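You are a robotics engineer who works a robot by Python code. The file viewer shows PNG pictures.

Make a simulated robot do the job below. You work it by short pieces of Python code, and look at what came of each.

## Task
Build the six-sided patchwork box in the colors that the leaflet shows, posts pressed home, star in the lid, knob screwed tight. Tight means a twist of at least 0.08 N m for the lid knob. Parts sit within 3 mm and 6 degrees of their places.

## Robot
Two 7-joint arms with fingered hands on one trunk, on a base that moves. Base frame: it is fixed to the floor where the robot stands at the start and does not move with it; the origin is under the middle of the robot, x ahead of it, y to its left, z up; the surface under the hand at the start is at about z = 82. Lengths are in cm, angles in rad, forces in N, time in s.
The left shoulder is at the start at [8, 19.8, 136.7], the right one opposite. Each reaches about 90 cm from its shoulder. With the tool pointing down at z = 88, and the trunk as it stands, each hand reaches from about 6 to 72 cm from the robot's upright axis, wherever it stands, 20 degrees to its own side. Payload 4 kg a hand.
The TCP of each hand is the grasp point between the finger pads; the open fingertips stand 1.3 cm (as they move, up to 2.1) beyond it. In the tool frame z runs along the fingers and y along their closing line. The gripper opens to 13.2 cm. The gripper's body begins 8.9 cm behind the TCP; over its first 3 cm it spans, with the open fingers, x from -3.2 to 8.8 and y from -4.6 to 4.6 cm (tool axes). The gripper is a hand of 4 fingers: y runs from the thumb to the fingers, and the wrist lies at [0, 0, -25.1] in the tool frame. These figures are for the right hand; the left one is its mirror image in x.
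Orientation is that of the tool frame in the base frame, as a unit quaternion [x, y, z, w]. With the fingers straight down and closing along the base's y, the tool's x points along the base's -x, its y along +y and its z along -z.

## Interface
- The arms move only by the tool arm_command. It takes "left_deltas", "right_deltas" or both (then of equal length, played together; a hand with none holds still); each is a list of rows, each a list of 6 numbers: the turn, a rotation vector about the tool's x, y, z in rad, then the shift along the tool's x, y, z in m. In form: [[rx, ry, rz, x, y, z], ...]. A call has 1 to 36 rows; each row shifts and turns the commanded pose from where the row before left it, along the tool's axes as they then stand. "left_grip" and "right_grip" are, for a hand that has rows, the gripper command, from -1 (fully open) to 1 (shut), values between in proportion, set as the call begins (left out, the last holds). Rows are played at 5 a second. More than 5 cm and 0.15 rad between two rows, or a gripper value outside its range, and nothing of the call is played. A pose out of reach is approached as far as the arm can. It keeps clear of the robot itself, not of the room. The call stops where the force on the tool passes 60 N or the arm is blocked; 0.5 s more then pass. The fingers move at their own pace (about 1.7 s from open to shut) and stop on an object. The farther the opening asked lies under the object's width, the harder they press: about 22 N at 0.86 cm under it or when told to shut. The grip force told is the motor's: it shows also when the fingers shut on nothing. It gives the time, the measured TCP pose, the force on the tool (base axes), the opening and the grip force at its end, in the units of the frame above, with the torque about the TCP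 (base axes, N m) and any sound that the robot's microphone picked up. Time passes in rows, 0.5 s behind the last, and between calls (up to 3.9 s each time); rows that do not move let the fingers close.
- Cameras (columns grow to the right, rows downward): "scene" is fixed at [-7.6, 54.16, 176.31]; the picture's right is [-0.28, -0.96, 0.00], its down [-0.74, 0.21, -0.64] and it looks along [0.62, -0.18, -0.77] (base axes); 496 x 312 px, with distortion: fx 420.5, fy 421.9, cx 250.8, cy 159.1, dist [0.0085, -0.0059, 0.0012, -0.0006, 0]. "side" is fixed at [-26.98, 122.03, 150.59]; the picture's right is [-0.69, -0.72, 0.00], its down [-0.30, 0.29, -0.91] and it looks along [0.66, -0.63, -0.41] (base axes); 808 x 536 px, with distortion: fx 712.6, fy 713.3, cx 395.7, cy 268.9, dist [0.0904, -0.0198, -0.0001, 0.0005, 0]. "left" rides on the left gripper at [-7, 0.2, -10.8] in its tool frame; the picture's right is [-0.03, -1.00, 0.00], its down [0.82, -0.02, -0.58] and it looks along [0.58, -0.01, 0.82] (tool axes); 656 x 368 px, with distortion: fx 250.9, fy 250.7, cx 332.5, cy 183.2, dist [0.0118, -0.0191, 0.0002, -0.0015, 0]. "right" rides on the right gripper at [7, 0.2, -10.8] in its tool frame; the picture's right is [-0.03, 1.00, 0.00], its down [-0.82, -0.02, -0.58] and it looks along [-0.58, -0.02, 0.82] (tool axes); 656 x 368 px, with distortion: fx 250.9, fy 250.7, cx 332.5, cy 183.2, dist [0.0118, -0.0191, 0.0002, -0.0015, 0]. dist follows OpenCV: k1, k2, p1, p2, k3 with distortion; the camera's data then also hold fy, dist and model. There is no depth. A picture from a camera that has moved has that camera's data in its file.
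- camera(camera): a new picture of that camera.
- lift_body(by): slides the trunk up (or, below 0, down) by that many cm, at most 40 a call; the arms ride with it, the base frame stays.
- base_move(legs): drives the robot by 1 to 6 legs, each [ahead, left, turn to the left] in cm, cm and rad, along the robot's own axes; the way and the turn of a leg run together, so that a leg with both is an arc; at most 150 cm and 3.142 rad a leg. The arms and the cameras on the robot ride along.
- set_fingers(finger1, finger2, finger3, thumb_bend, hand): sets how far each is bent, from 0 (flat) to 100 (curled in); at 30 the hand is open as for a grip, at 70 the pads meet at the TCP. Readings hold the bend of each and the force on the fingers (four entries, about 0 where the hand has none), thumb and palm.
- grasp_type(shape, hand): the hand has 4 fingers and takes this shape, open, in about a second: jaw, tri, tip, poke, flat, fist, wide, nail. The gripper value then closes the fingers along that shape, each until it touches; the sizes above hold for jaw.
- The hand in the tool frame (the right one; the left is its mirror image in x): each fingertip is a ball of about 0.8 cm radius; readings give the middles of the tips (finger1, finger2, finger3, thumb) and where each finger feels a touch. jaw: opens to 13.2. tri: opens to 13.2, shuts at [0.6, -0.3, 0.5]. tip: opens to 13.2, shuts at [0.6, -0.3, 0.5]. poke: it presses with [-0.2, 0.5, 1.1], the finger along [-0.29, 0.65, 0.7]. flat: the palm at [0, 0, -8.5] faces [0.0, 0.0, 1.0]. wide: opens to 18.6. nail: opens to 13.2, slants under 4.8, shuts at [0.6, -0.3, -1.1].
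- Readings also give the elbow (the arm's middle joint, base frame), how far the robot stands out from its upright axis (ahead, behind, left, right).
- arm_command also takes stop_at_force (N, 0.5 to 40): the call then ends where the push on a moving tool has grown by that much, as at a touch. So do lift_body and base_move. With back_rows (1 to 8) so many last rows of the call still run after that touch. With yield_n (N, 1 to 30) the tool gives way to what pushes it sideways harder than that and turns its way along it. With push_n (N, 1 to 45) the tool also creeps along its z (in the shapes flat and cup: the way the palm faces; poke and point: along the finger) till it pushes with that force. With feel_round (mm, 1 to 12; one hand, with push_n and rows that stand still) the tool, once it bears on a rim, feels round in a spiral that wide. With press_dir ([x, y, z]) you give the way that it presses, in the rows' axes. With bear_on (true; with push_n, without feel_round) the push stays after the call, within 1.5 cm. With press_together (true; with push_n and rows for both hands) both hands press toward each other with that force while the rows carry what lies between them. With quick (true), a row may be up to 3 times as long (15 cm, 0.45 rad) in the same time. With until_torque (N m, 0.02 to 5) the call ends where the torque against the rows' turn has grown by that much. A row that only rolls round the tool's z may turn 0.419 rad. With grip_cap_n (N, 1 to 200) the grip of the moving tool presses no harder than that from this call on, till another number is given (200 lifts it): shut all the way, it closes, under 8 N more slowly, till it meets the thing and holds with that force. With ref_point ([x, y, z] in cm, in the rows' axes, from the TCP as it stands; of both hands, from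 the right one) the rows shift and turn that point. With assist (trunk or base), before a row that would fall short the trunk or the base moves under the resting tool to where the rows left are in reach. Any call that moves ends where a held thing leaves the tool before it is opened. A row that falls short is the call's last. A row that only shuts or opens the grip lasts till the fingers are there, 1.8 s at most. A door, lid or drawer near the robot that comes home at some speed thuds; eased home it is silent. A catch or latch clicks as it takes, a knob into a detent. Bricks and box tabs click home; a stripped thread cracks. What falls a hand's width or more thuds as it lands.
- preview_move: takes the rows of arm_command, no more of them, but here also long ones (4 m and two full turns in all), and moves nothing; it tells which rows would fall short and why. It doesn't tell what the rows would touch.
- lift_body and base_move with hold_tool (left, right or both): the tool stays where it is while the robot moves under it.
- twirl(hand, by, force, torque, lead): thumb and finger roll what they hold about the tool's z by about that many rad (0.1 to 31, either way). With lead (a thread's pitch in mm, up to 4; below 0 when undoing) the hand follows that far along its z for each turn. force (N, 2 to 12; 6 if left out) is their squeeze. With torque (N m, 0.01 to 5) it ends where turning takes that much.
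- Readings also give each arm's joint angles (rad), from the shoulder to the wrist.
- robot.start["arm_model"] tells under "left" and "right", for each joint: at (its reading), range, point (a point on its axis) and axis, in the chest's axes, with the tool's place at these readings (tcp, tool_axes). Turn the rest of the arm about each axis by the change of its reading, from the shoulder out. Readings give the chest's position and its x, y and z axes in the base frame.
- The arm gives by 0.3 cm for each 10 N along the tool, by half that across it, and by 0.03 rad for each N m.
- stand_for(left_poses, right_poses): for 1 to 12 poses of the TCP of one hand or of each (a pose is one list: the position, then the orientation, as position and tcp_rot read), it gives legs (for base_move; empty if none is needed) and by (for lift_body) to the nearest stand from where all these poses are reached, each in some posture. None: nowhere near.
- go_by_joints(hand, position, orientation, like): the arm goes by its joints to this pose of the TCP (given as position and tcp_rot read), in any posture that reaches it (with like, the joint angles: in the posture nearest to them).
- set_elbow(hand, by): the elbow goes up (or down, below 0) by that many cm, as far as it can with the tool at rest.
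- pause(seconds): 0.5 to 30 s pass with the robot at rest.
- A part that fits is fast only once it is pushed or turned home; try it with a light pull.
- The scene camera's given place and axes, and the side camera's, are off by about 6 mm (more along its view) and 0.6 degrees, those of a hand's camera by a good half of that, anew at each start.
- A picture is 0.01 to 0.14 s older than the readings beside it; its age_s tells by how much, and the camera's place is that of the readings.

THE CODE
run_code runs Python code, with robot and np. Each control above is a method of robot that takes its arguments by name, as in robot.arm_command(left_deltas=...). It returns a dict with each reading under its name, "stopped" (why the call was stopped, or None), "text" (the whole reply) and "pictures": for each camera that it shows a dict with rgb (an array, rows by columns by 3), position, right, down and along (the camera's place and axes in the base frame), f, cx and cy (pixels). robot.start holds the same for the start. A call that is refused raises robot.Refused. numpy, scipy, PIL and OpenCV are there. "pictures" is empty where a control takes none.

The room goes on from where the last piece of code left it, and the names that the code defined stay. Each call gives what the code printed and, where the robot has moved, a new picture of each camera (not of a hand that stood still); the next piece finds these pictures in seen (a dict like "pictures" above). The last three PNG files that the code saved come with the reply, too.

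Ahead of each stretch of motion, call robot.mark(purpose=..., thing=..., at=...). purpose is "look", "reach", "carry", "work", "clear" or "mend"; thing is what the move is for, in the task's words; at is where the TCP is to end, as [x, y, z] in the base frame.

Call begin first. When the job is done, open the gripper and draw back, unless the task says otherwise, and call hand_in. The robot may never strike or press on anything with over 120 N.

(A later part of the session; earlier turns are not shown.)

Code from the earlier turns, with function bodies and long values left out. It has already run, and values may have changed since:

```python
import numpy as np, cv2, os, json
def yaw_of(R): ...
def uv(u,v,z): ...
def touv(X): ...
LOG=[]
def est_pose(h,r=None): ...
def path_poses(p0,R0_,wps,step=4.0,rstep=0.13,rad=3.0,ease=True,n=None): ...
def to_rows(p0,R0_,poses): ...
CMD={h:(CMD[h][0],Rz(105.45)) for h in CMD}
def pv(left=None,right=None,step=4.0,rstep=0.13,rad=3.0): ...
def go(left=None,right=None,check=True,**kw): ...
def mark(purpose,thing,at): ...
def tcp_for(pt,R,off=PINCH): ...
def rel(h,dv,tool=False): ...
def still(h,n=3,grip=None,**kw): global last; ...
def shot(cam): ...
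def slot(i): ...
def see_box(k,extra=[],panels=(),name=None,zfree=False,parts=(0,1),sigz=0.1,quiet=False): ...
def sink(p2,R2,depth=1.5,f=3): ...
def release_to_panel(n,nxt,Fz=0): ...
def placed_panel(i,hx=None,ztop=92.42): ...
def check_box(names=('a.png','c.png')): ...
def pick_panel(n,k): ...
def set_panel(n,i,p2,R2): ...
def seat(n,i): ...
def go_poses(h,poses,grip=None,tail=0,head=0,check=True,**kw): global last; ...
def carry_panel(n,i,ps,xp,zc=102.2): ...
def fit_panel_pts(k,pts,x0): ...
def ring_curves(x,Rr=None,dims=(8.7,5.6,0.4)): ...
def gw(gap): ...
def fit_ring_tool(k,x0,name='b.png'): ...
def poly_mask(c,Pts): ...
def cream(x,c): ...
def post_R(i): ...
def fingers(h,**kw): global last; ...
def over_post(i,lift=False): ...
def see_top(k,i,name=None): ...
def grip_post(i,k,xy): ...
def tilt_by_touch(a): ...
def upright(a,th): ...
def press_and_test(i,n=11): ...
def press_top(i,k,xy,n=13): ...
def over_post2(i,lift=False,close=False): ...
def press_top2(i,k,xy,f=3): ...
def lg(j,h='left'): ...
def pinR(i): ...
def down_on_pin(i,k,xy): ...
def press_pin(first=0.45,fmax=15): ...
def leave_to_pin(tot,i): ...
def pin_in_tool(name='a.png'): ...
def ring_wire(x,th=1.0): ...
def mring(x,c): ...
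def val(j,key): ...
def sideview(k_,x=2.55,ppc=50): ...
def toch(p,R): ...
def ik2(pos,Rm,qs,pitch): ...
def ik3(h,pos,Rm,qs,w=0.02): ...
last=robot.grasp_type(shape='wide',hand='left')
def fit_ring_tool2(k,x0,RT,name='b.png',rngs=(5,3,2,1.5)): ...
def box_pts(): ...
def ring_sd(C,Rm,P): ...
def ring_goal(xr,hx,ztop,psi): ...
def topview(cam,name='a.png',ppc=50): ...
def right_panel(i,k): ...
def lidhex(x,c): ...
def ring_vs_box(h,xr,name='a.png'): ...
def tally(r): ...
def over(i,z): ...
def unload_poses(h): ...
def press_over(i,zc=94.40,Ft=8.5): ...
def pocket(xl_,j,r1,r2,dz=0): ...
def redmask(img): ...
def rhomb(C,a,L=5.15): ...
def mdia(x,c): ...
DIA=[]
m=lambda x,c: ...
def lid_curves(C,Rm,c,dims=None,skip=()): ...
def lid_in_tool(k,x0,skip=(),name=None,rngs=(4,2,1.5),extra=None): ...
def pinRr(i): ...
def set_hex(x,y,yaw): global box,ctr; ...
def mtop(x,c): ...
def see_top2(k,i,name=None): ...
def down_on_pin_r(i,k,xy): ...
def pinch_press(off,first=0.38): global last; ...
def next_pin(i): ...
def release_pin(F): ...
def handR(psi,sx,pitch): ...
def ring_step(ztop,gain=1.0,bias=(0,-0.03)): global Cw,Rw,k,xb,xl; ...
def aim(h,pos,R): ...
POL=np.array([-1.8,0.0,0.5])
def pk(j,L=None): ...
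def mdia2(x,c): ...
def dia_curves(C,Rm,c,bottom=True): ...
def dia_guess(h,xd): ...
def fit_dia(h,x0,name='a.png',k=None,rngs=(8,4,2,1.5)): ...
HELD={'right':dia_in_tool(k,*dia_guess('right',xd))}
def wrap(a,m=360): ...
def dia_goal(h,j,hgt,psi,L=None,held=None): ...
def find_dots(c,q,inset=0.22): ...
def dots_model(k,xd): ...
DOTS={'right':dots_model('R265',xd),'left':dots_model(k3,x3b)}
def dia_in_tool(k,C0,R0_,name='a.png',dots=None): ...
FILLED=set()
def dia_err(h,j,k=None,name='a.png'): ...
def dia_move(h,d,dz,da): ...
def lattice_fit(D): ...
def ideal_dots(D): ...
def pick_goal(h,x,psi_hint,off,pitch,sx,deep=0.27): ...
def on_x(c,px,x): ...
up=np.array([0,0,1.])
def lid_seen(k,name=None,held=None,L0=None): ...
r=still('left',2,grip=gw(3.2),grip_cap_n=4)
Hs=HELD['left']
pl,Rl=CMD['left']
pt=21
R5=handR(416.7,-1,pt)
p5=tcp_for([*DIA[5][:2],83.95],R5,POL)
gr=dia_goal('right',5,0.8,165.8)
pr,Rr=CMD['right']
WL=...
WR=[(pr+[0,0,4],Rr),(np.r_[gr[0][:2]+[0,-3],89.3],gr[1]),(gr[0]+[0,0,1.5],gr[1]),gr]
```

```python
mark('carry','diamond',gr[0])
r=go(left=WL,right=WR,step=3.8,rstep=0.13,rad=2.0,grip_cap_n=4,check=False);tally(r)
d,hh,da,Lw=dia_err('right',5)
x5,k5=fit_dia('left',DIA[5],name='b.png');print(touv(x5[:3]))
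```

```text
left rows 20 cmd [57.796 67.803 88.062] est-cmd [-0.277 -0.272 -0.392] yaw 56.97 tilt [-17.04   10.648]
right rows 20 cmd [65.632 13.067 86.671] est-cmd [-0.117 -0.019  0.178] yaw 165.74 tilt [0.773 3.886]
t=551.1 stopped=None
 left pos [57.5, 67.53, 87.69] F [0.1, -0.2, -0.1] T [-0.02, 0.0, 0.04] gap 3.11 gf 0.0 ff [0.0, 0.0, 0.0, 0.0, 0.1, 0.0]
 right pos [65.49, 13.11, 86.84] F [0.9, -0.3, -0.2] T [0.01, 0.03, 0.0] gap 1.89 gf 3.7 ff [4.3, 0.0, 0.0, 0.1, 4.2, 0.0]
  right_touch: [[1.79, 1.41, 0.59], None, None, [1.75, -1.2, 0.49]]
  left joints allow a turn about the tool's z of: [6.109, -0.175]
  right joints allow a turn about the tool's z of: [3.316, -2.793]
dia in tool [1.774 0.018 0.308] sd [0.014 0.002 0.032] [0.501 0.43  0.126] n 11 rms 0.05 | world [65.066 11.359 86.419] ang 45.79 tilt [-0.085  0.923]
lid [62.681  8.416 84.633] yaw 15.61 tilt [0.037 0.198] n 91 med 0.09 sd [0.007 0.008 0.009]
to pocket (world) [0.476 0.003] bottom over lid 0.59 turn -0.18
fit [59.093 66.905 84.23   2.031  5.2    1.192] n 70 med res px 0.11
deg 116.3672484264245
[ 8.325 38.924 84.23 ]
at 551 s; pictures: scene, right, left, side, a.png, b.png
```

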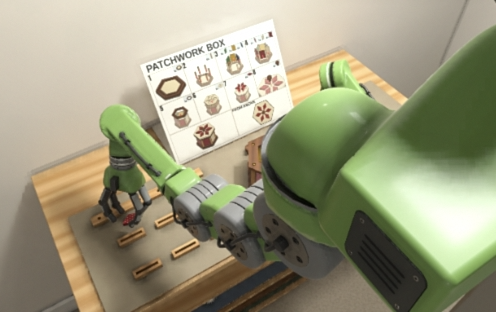

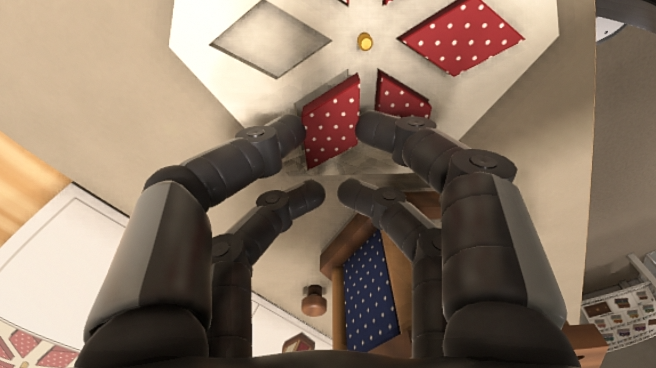

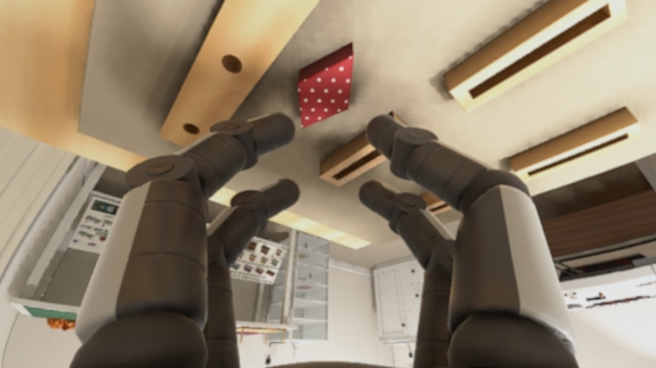

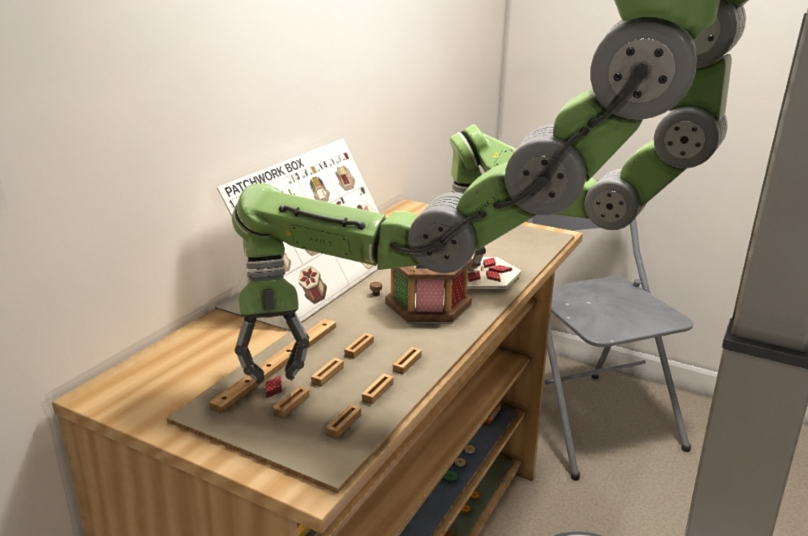

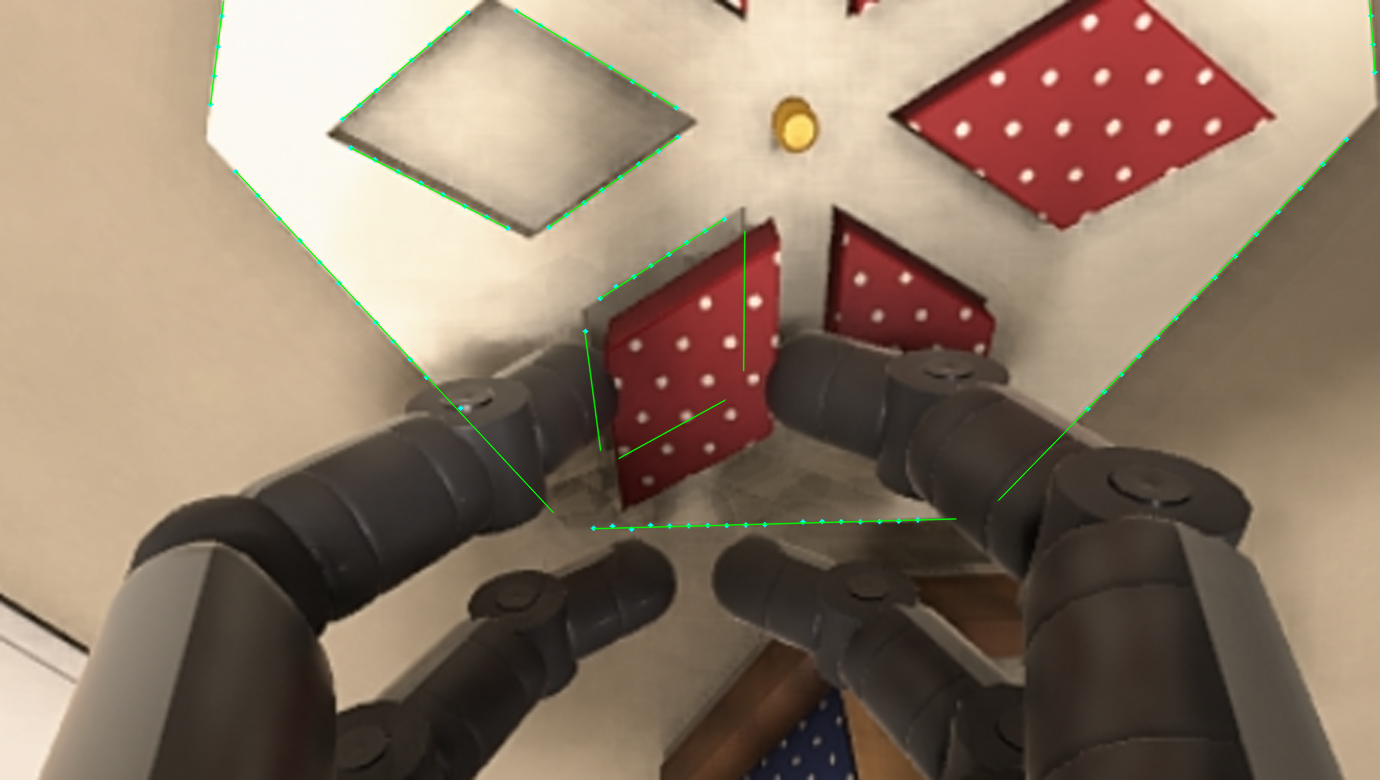

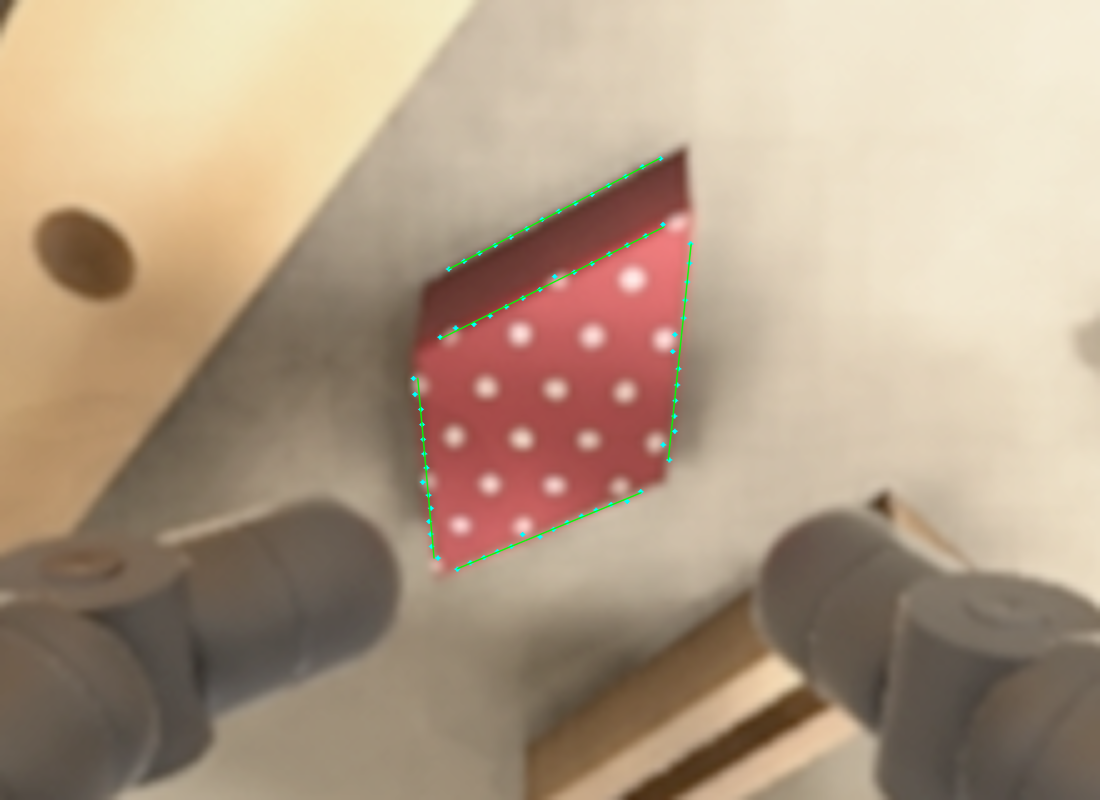

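```python
gr=dia_move('right',d*0.88,-(hh-0.2),da)
gl=pick_goal('left',x5,416,POL+[0,0.1,0],21,-1,0.08);print(gl[0],yaw_of(gl[1]))
r=go(left=[(gl[0]+[0,0,1.8],gl[1]),gl],right=[(gr[0]+[0,0,0.3],gr[1]),gr],step=0.9,rad=0.3,grip_cap_n=4);tally(r)
d,hh,da,Lw=dia_err('right',5,name='a.png')
x5b,k5=fit_dia('left',x5,name='b.png');g0=dia_guess('left',x5b);print(g0[0],CMD['left'][1]@(g0[0]-POL),r['left_fingertips'])
```

```text
[58.064 67.926 85.654] 56.0894304456189
left rows 4 cmd [58.064 67.926 85.654] est-cmd [-0.208 -0.227 -0.343] yaw 56.46 tilt [-17.302  11.383]
right rows 4 cmd [66.056 13.069 86.283] est-cmd [-0.045 -0.102  0.161] yaw 165.74 tilt [0.786 3.973]
t=552.2 stopped=None
 left pos [57.86, 67.72, 85.3] F [-0.5, -0.3, 0.3] T [0.02, 0.05, 0.02] gap 3.11 gf 0.0 ff [1.1, 0.1, 0.0, 0.1, 0.1, 0.0]
 right pos [65.98, 13.03, 86.4] F [1.8, -0.4, 0.2] T [-0.01, -0.01, 0.0] gap 1.75 gf 4.0 ff [4.4, 0.0, 0.0, 0.0, 4.4, 0.0]
  left_touch: [[-2.38, 3.38, 0.32], None, None, None]
  right_touch: [[1.77, 1.35, 0.61], None, None, [1.83, -1.29, 0.64]]
  left joints allow a turn about the tool's z of: [6.109, 0.0]
  right joints allow a turn about the tool's z of: [3.316, -2.793]
dia in tool [ 1.749 -0.068  0.402] sd [0.014 0.002 0.033] [0.478 0.409 0.114] n 12 rms 0.04 | world [65.653 11.287 85.919] ang 45.74 tilt [ 1.187 -0.309]
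lid [62.728  8.357 84.653] yaw 15.62 tilt [-0.001  0.034] n 71 med 0.08 sd [0.007 0.009 0.009]
to pocket (world) [-0.037 -0.011] bottom over lid 0.06 turn -0.11
fit [59.051 67.065 84.212  2.026  5.2    1.24 ] n 70 med res px 0.17
deg 116.08582007049601
[-1.651  0.133  0.538] [-0.052  0.196  0.02 ] [[-1.87, 2.37, 0.56], [1.78, 2.36, 0.52], [1.78, -2.4, 0.5], [-1.89, -2.39, 0.51]]
at 552 s; pictures: scene, right, left, side, a.png, b.png
```

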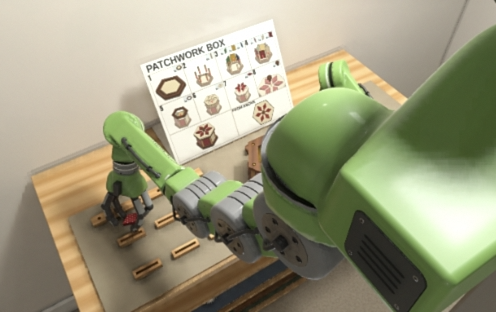

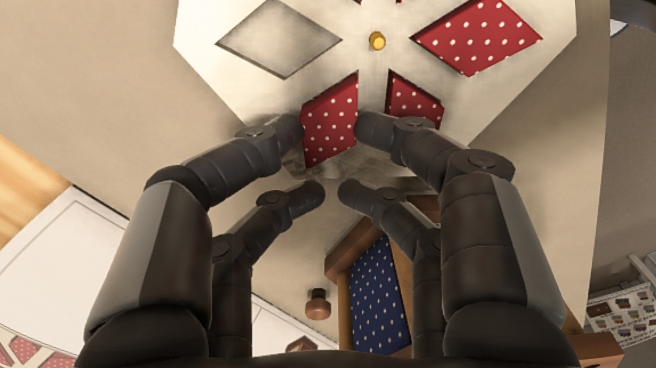

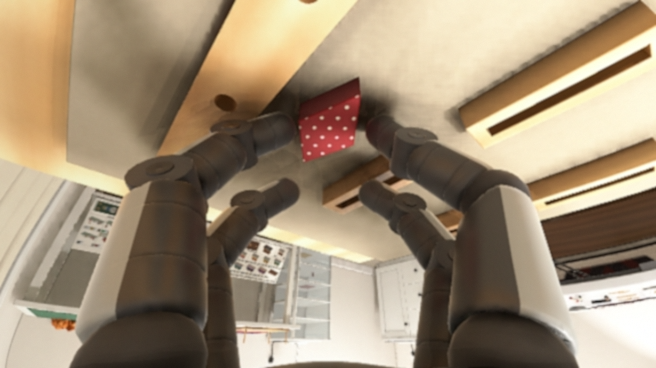

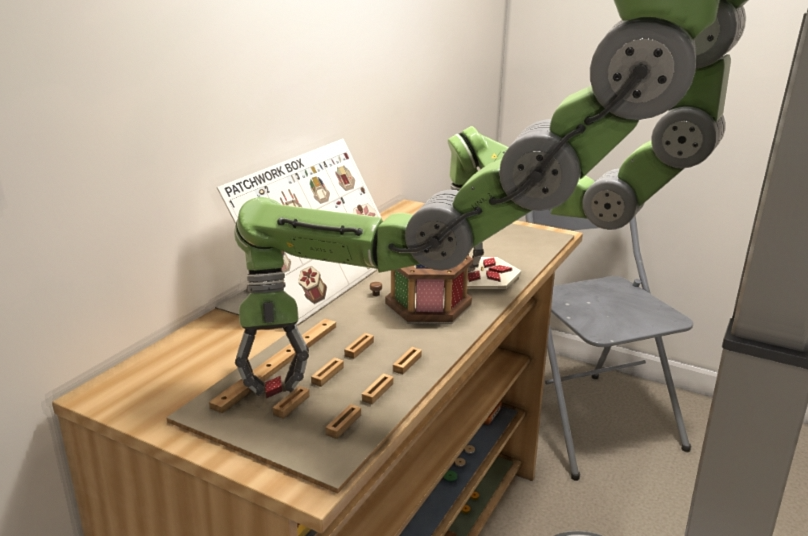

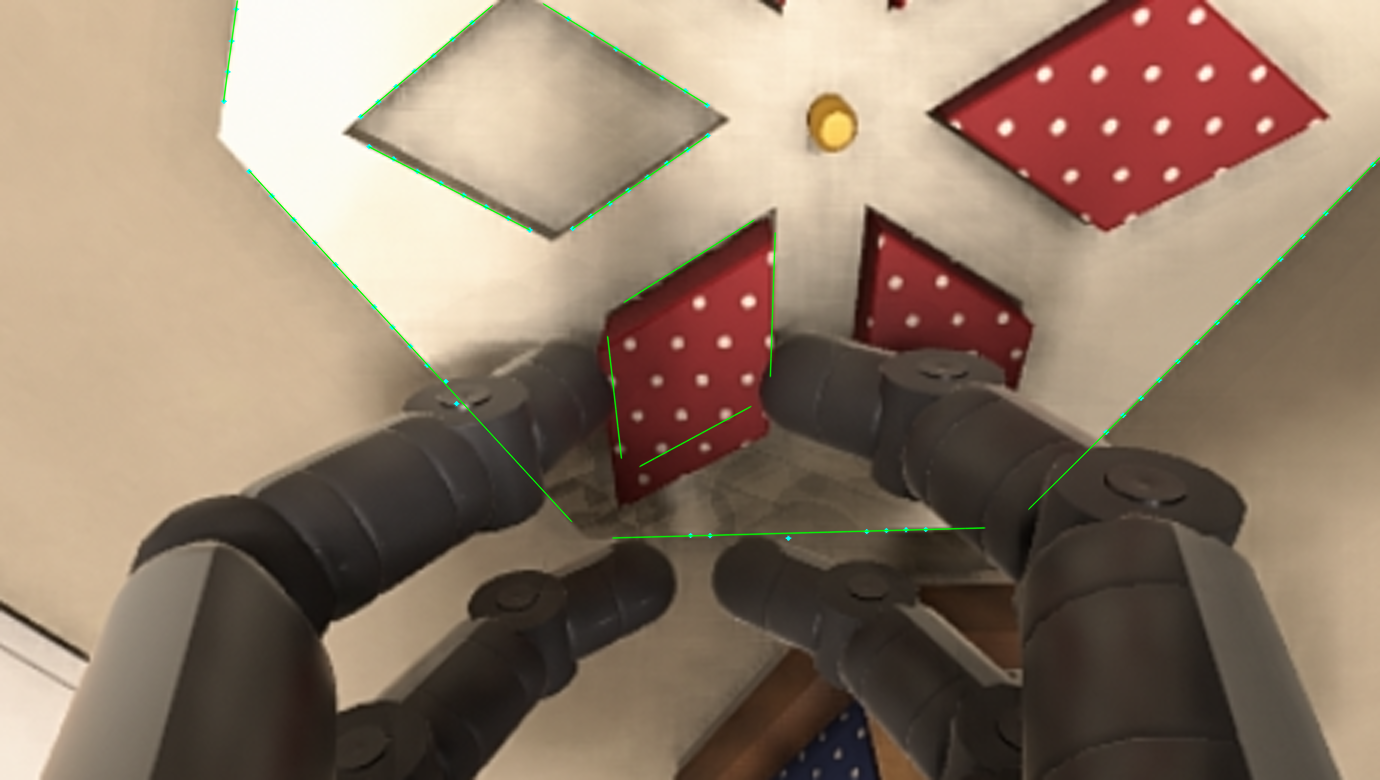

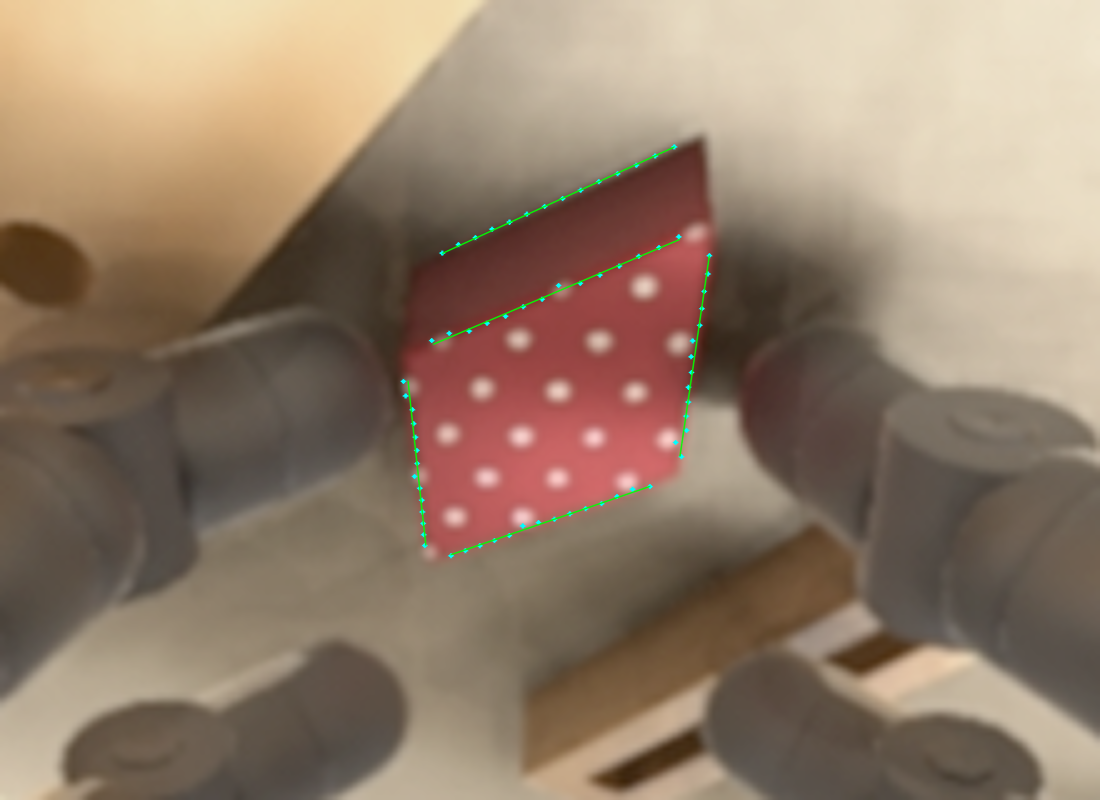

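```python
mark('clear','diamond',CMD['right'][0])
r=go(left=[rel('left',[-0.05,0.05,-0.17])],right=[CMD['right']],lgrip=gw(1.6),rgrip=gw(2.85),n=1,tail=3,grip_cap_n=4);tally(r)
Hs=HELD['right'];HELD['right']=(Hs[0]+CMD['right'][1].T@[0,0,-0.66],Hs[1])
d,hh,da,Lw=dia_err('right',5)
D5m=dots_model(k5,x5b);print(D5m,lattice_fit(D5m)[:3])
```

```text
left rows 1 cmd [58.014 67.976 85.484] est-cmd [-0.208 -0.403 -0.439] yaw 56.40 tilt [-17.187  11.459]
right rows 1 cmd [66.056 13.069 86.283] est-cmd [-0.041 -0.128  0.16 ] yaw 165.73 tilt [0.801 3.964]
t=553.5 stopped=None
 left pos [57.78, 67.61, 85.02] F [-1.2, 0.7, 2.3] T [0.03, -0.05, -0.02] gap 1.8 gf 4.1 ff [6.9, 0.0, 0.0, 0.1, 5.1, 0.1]
 right pos [65.98, 13.0, 86.4] F [0.7, -0.3, -0.2] T [0.01, 0.01, 0.04] gap 2.95 gf 0.2 ff [0.0, 0.1, 0.1, 0.1, 0.0, 0.0]
  left_mean force: [-0.1, -0.12, 1.57]
  left_touch: [[-2.09, 1.47, 0.81], None, None, [-1.87, -1.27, 0.6]]
  right_mean force: [0.07, -0.08, 0.03]
  left joints allow a turn about the tool's z of: [6.109, 0.0]
  right joints allow a turn about the tool's z of: [3.316, -2.793]
dia in tool [1.617 0.042 0.838] sd [0.015 0.002 0.034] [0.444 0.383 0.149] n 10 rms 0.06 | world [65.588 11.445 85.494] ang 45.50 tilt [-2.979 10.803]
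lid [62.731  8.362 84.658] yaw 15.59 tilt [0.014 0.094] n 77 med 0.08 sd [0.007 0.009 0.009]
to pocket (world) [-0.055  0.068] bottom over lid -0.35 turn 0.09
[[-1.788 -0.122  0.   ]
 [-0.718 -0.735  0.   ]
 [-1.079 -0.122  0.   ]
 [-0.023 -0.729  0.   ]
 [-0.369 -0.115  0.   ]
 [-0.74   0.497  0.   ]
 [ 0.683 -0.727  0.   ]
 [ 0.334 -0.107  0.   ]
 [-0.029  0.496  0.   ]
 [ 1.03  -0.109  0.   ]
 [ 0.657  0.496  0.   ]
 [ 1.748 -0.1    0.   ]
 [ 1.374  0.5    0.   ]] (-1, array([ 0.029, -0.495,  0.705,  0.007]), np.float64(0.006087208399201758))
at 553 s; pictures: scene, right, left, side, a.png
```

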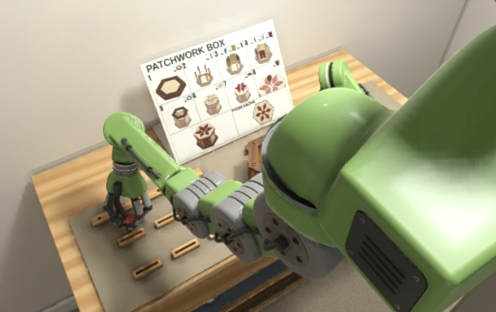

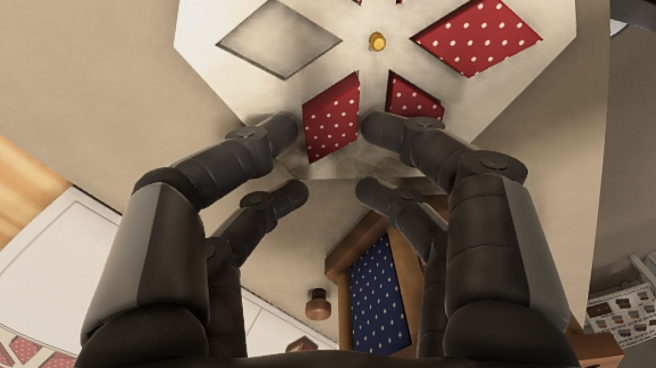

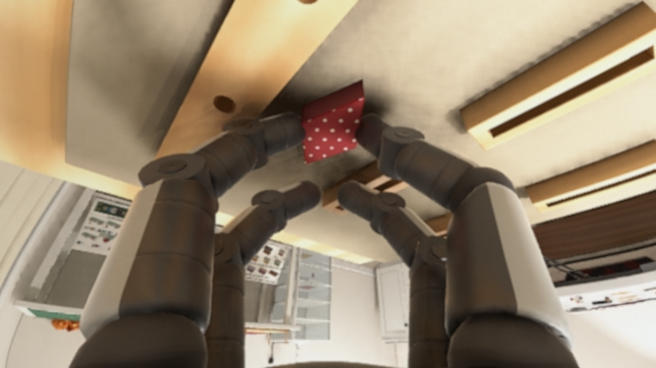

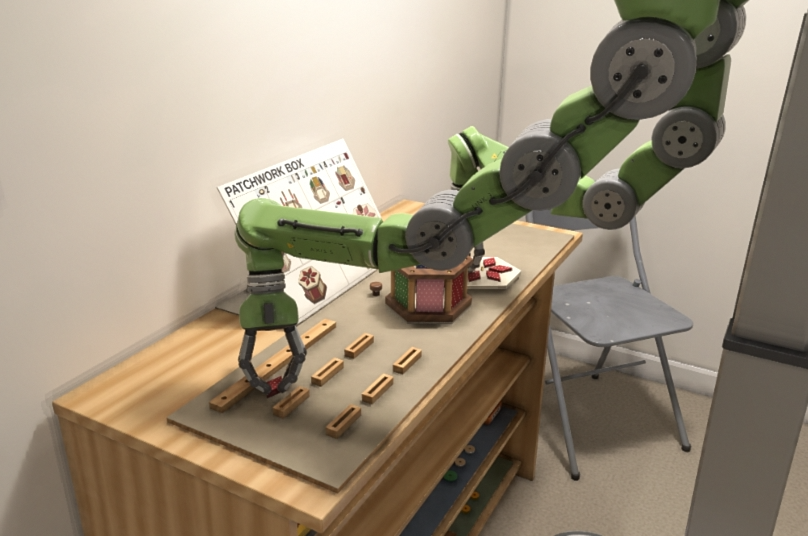

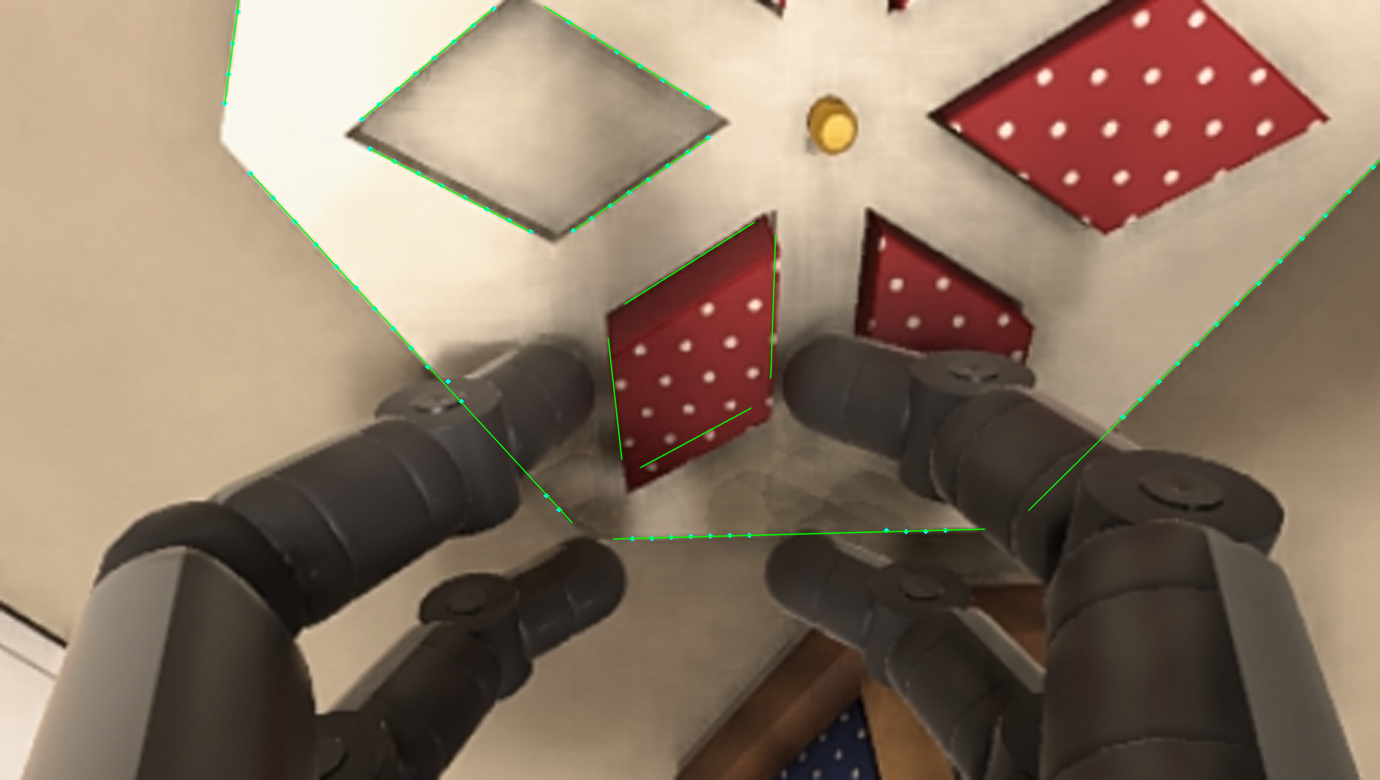

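```python
DOTS['left']=ideal_dots(D5m)
k=shot('left');g0=dia_guess('left',x5b);HELD['left']=dia_in_tool(k,g0[0]*[1,0,1]+[0,-0.03,0],g0[1],name='b.png')
mark('mend','diamond',CMD['right'][0])
dv=0.1*np.array([np.cos(np.radians(105.8)),np.sin(np.radians(105.8)),0])
r=go(left=[rel('left',[0,0,2.5])],right=[rel('right',dv)],rgrip=gw(2.0),n=3,tail=1,grip_cap_n=4);tally(r)
d,hh,da,Lw=dia_err('right',5)
```

```text
dia in tool [-1.579  0.021  0.443] sd [0.023 0.002 0.05 ] [0.406 0.326 0.162] n 11 rms 0.08 | world [58.912 66.865 84.063] ang 115.72 tilt [-0.254 -0.127]
left rows 3 cmd [58.014 67.976 87.984] est-cmd [-0.246 -0.338 -0.504] yaw 56.32 tilt [-17.198  11.47 ]
right rows 3 cmd [66.029 13.165 86.283] est-cmd [ 0.048 -0.064  0.204] yaw 165.80 tilt [0.733 3.866]
t=554.8 stopped=None
 left pos [57.75, 67.58, 87.48] F [-0.6, -0.4, 0.0] T [0.0, 0.02, 0.0] gap 1.91 gf 3.6 ff [4.2, 0.1, 0.0, 0.0, 4.1, 0.1]
 right pos [66.06, 13.18, 86.48] F [-0.1, 0.1, 1.7] T [0.01, 0.01, 0.01] gap 1.96 gf 2.1 ff [2.5, 0.1, 0.1, 0.0, 2.0, 0.0]
  left_touch: [[-1.86, 1.29, 0.57], None, None, [-1.9, -1.34, 0.5]]
  right_touch: [[1.46, 1.52, 1.28], None, None, [1.87, -1.07, 0.61]]
  left joints allow a turn about the tool's z of: [6.109, -0.175]
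  right joints allow a turn about the tool's z of: [3.316, -2.793]
dia in tool [1.709 0.219 0.885] sd [0.013 0.002 0.031] [0.571 0.469 0.128] n 10 rms 0.04 | world [65.458 11.562 85.489] ang 47.91 tilt [-13.609   3.31 ]
lid [62.809  8.459 84.645] yaw 15.72 tilt [0.084 0.135] n 69 med 0.06 sd [0.007 0.009 0.01 ]
to pocket (world) [-0.079 -0.103] bottom over lid -0.32 turn -2.19
at 555 s; pictures: scene, right, left, side, b.png, a.png
```

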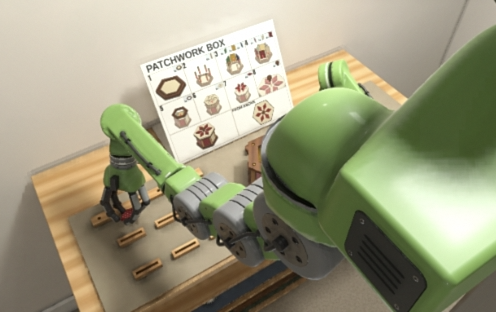

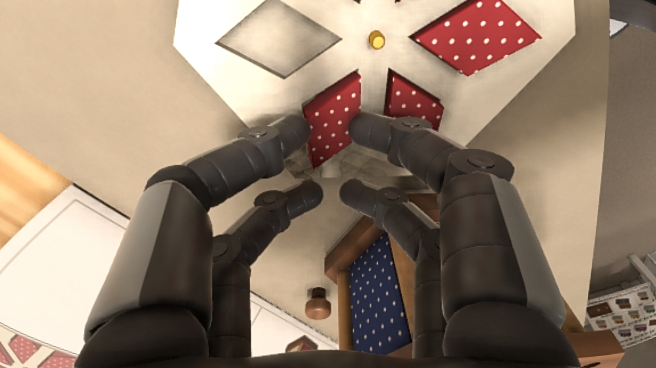

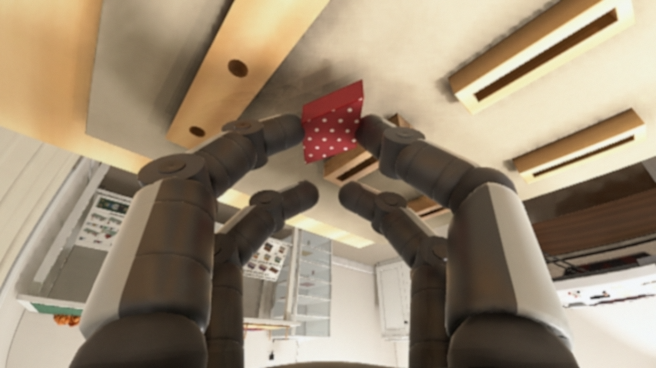

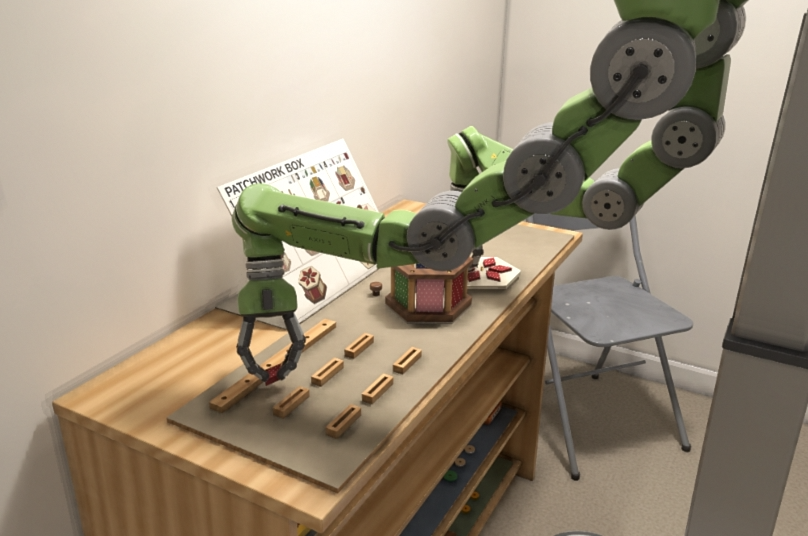

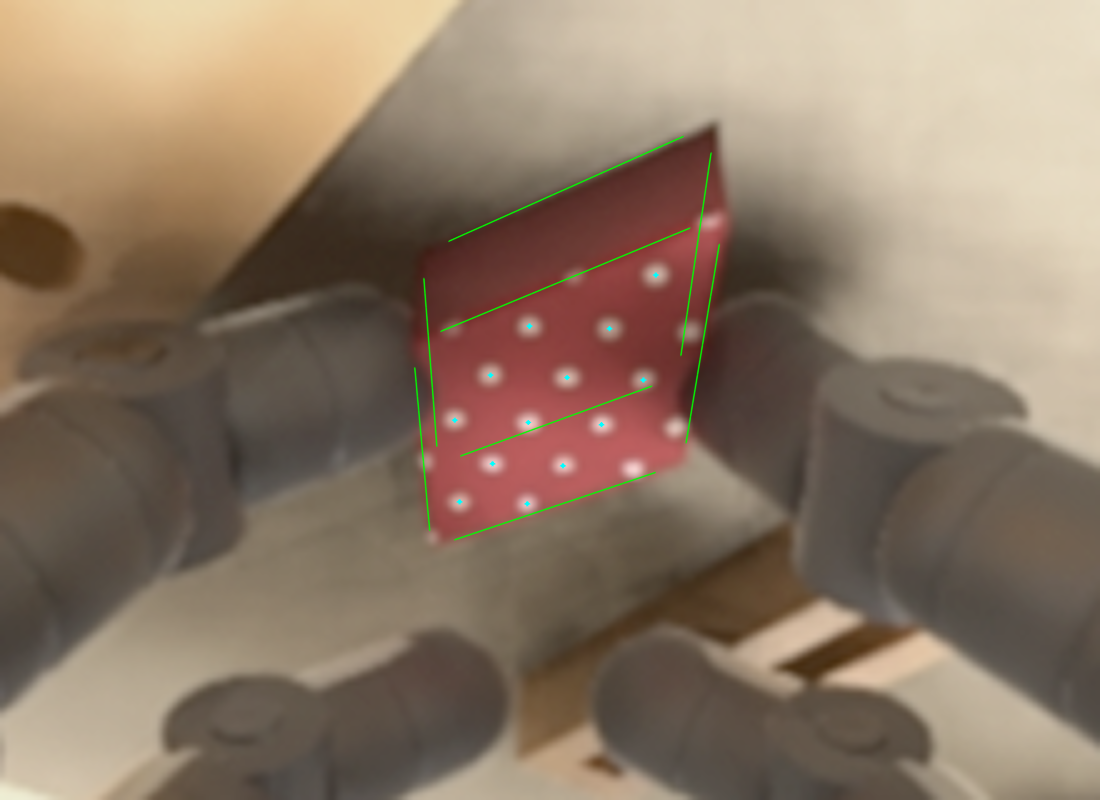

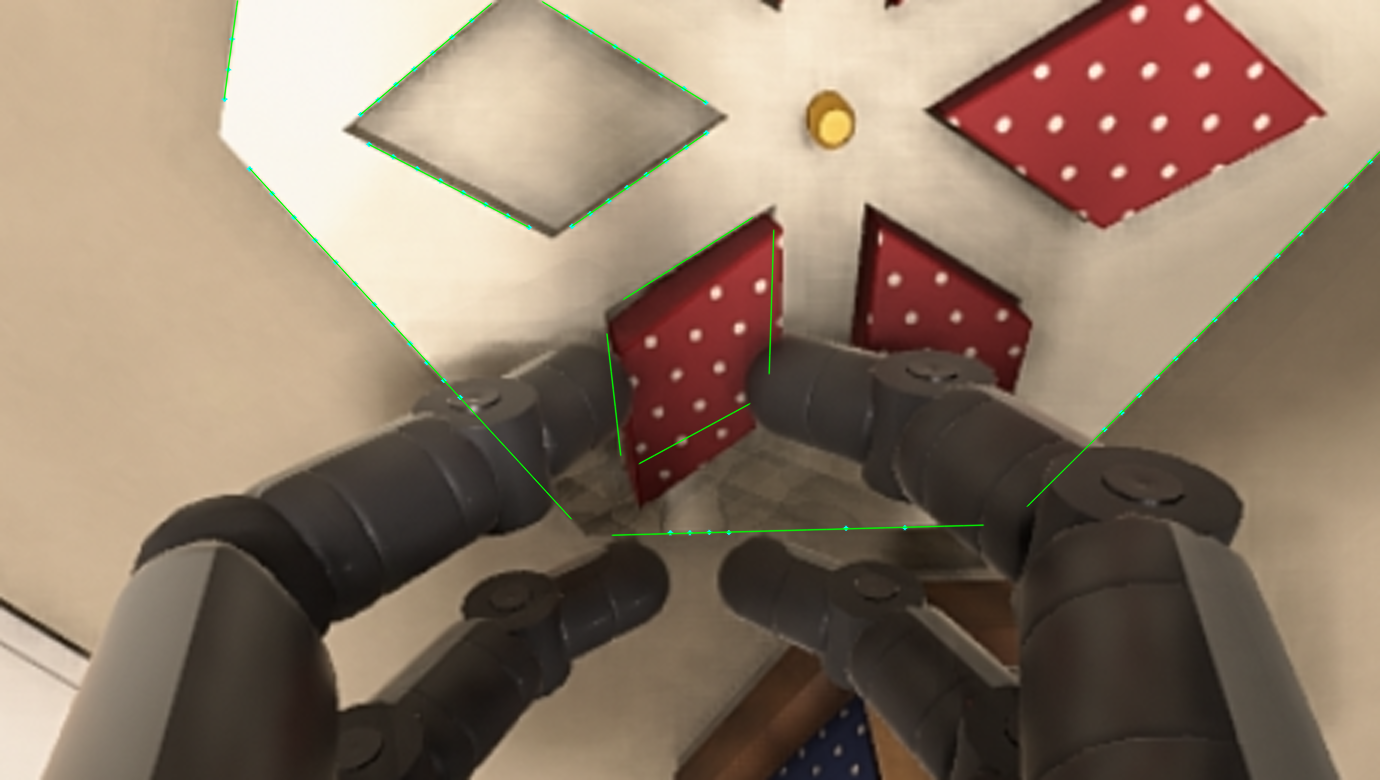

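```python
r=still('right',2,grip=gw(2.9),grip_cap_n=4);tally(r);print(r['left_finger forces'],r['left_finger_gap'],r['left_fingertips'])
HELD['right']=(Hs[0]+CMD['right'][1].T@[0,0,-0.7],Hs[1])
d,hh,da,Lw=dia_err('right',5)
k=shot('left');HELD['left']=dia_in_tool(k,*HELD['left'],name='b.png')
```

```text
[4.1, 0.1, 0.1, 0.1, 4.0, 0.0] 1.91 [[-1.8, 1.83, 0.63], [1.77, 1.25, 0.24], [1.75, -1.15, 0.45], [-1.94, -1.89, 0.52]]
dia in tool [ 1.758 -0.081  1.099] sd [0.015 0.002 0.038] [0.466 0.441 0.121] n 12 rms 0.05 | world [65.727 11.461 85.224] ang 45.76 tilt [-0.169  0.169]
lid [62.784  8.477 84.632] yaw 15.71 tilt [0.066 0.041] n 75 med 0.07 sd [0.007 0.009 0.009]
to pocket (world) [-0.089 -0.051] bottom over lid -0.61 turn -0.05
dia in tool [-1.591  0.032  0.412] sd [0.018 0.002 0.04 ] [0.366 0.312 0.152] n 12 rms 0.07 | world [58.896 66.925 86.524] ang 115.91 tilt [-0.455  0.123]
at 556 s; pictures: scene, right, side, a.png, b.png
```

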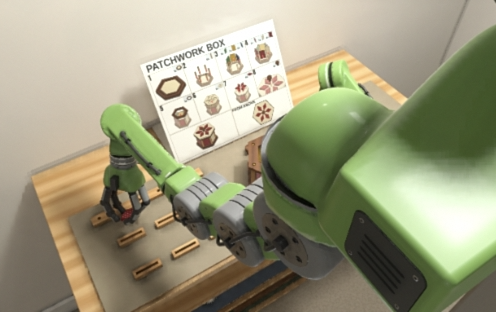

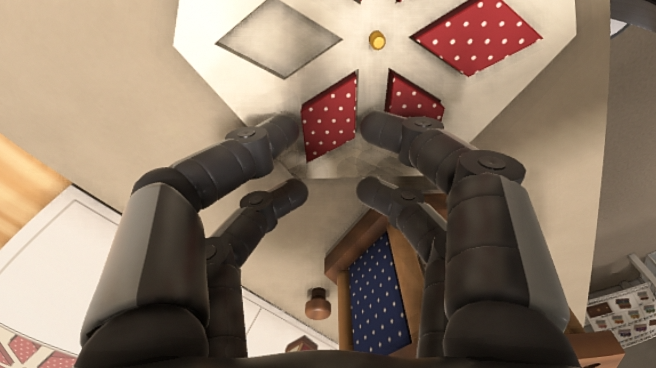

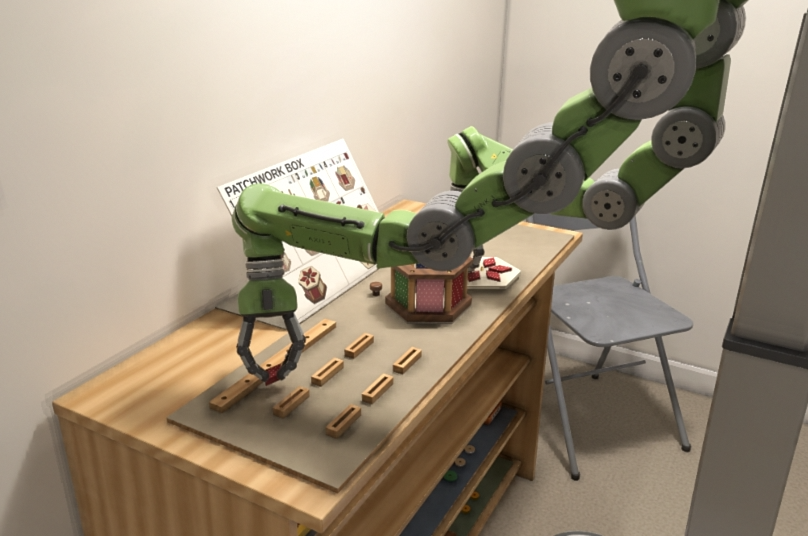

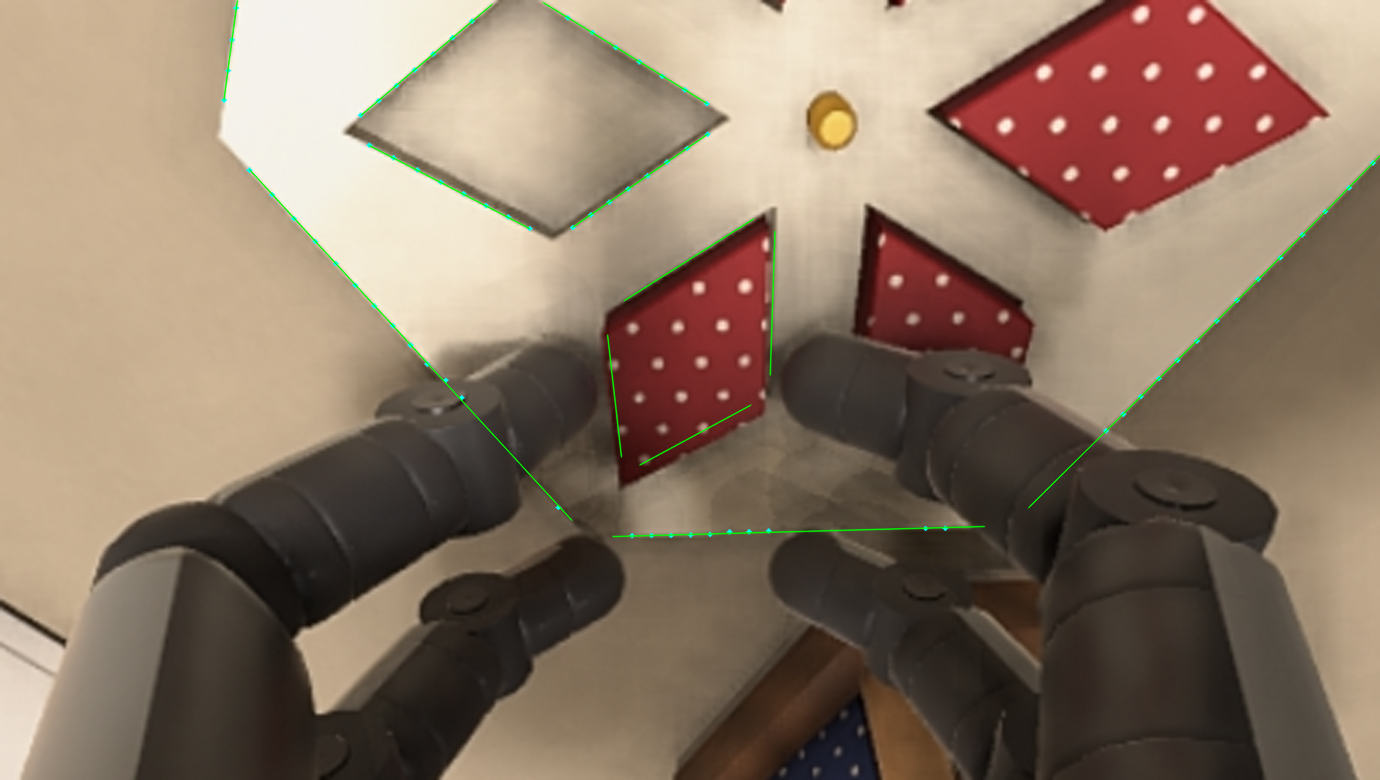

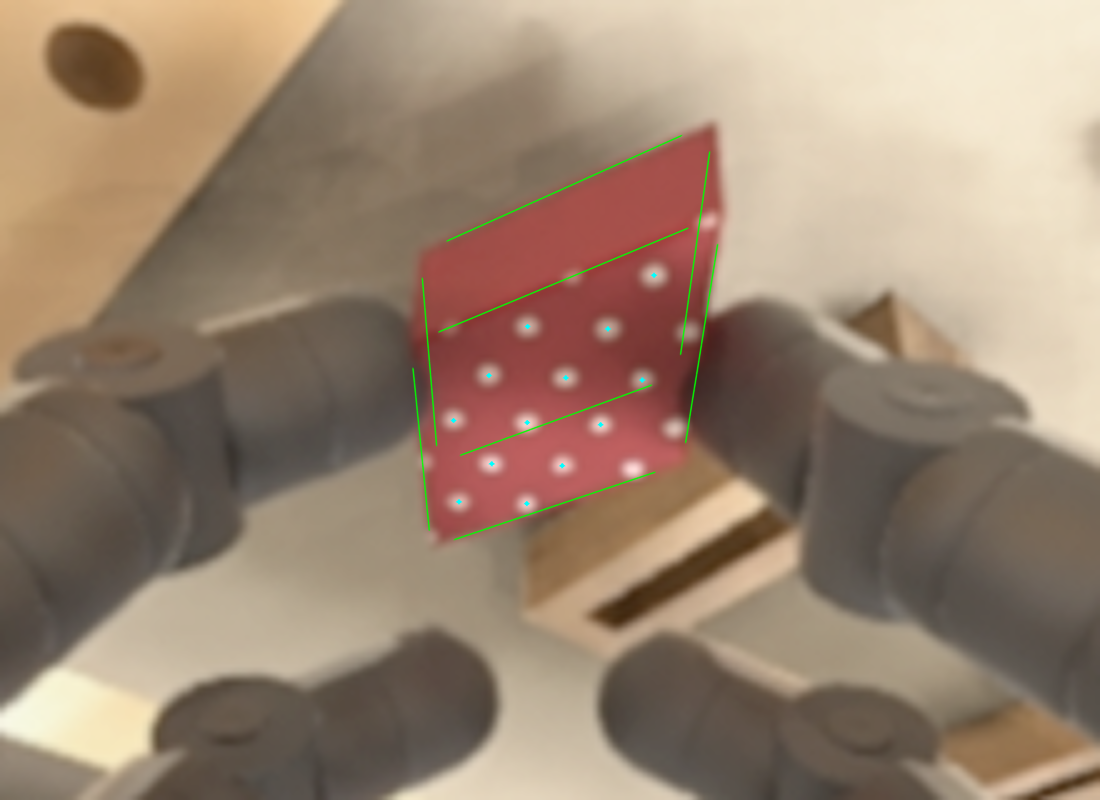

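```python
FILLED.add(5);LID=np.array([62.74,8.44,84.63,np.radians(15.7)])
gl=dia_goal('left',0,0.9,285.8);pl,Rl=CMD['left'];print(touv(gl[0]),yaw_of(gl[1]))
WL=[(uv(5,36,91.5),handR(408,-1,21)),(uv(-7,15,97.5),handR(355,-1,21)),(uv(-10,-4,97.8),handR(318,-1,21)),(uv(-3,-17,96.5),handR(290,-1,21)),(gl[0]+[0,0,3],gl[1]),gl]
pr,Rr=CMD['right'];Rp=handR(195.6,1,4)
WR=[(pr+[0,-0.3,3],Rr),(uv(-2,-24,90),handR(172,1,4)),(uv(-3.85,-38,89.5),Rp)]
N=len(path_poses(pl,Rl,WL,3.6,0.125,2.5));PL=path_poses(pl,Rl,WL,3.6,0.125,2.5,True,N)
PR=path_poses(pr,Rr,WR,3,0.12,2);PR=PR+[PR[-1]]*(N-len(PR))
rows=dict(left_deltas=to_rows(pl,Rl,PL),right_deltas=to_rows(pr,Rr,PR))
t=robot.preview_move(**rows)['text'];print(N,t)
def go2(PL,PR,**kw):
    global last
    N=max(len(PL),len(PR));PL=PL+[PL[-1]]*(N-len(PL));PR=PR+[PR[-1]]*(N-len(PR))
    rows=dict(left_deltas=to_rows(*CMD['left'],PL),right_deltas=to_rows(*CMD['right'],PR))
    t=robot.preview_move(**rows)['text']
    if not t.startswith('every row'): raise RuntimeError(t)
    r=robot.arm_command(**rows,**kw);last=r;LOG.append(r['text']);CMD['left']=PL[-1];CMD['right']=PR[-1]
    if r['stopped'] or 'out of reach' in r['text']: raise RuntimeError(r['text'])
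    for h in('left','right'):print(h,'est-cmd',est_pose(h)[0]-CMD[h][0],'F',r[h+'_contact_force'],'ff',r[h+'_finger forces'])
    return r
mark('carry','diamond',gl[0])
r=go2(PL,PR,grip_cap_n=4);tally(r)
d,hh,da,Lw=dia_err('left',0)
```

```text
[  1.327 -20.106  88.2  ] 285.8801328541066
23 every row is in reach
left fingertips at the last pose, as now bent (base frame): [[67.2, 5.7, 87.0], [70.1, 7.2, 88.6], [69.5, 9.6, 88.4], [66.0, 9.3, 87.0]]
right fingertips at the last pose, as now bent (base frame): [[66.6, -12.7, 89.2], [65.7, -9.2, 89.4], [69.7, -8.1, 89.4], [70.8, -11.5, 89.2]]
left est-cmd [-0.112 -0.243 -0.047] F [1.0, 1.4, 0.3] ff [3.9, 0.0, 0.0, 0.0, 3.9, 0.1]
right est-cmd [0.093 0.023 0.261] F [-0.3, 0.7, 0.6] ff [0.0, 0.0, 0.0, 0.1, 0.0, 0.0]
dia in tool [-1.596  0.026  0.438] sd [0.017 0.002 0.038] [0.312 0.297 0.131] n 12 rms 0.07 | world [66.853  7.52  87.162] ang -14.57 tilt [-0.258  1.045]
lid [62.666  8.488 84.572] yaw 15.72 tilt [0.498 0.029] n 51 med 0.10 sd [0.015 0.026 0.022]
to pocket (world) [-0.214 -0.019] bottom over lid 1.42 turn 0.30
at 562 s; pictures: scene, right, left, side, a.png
```

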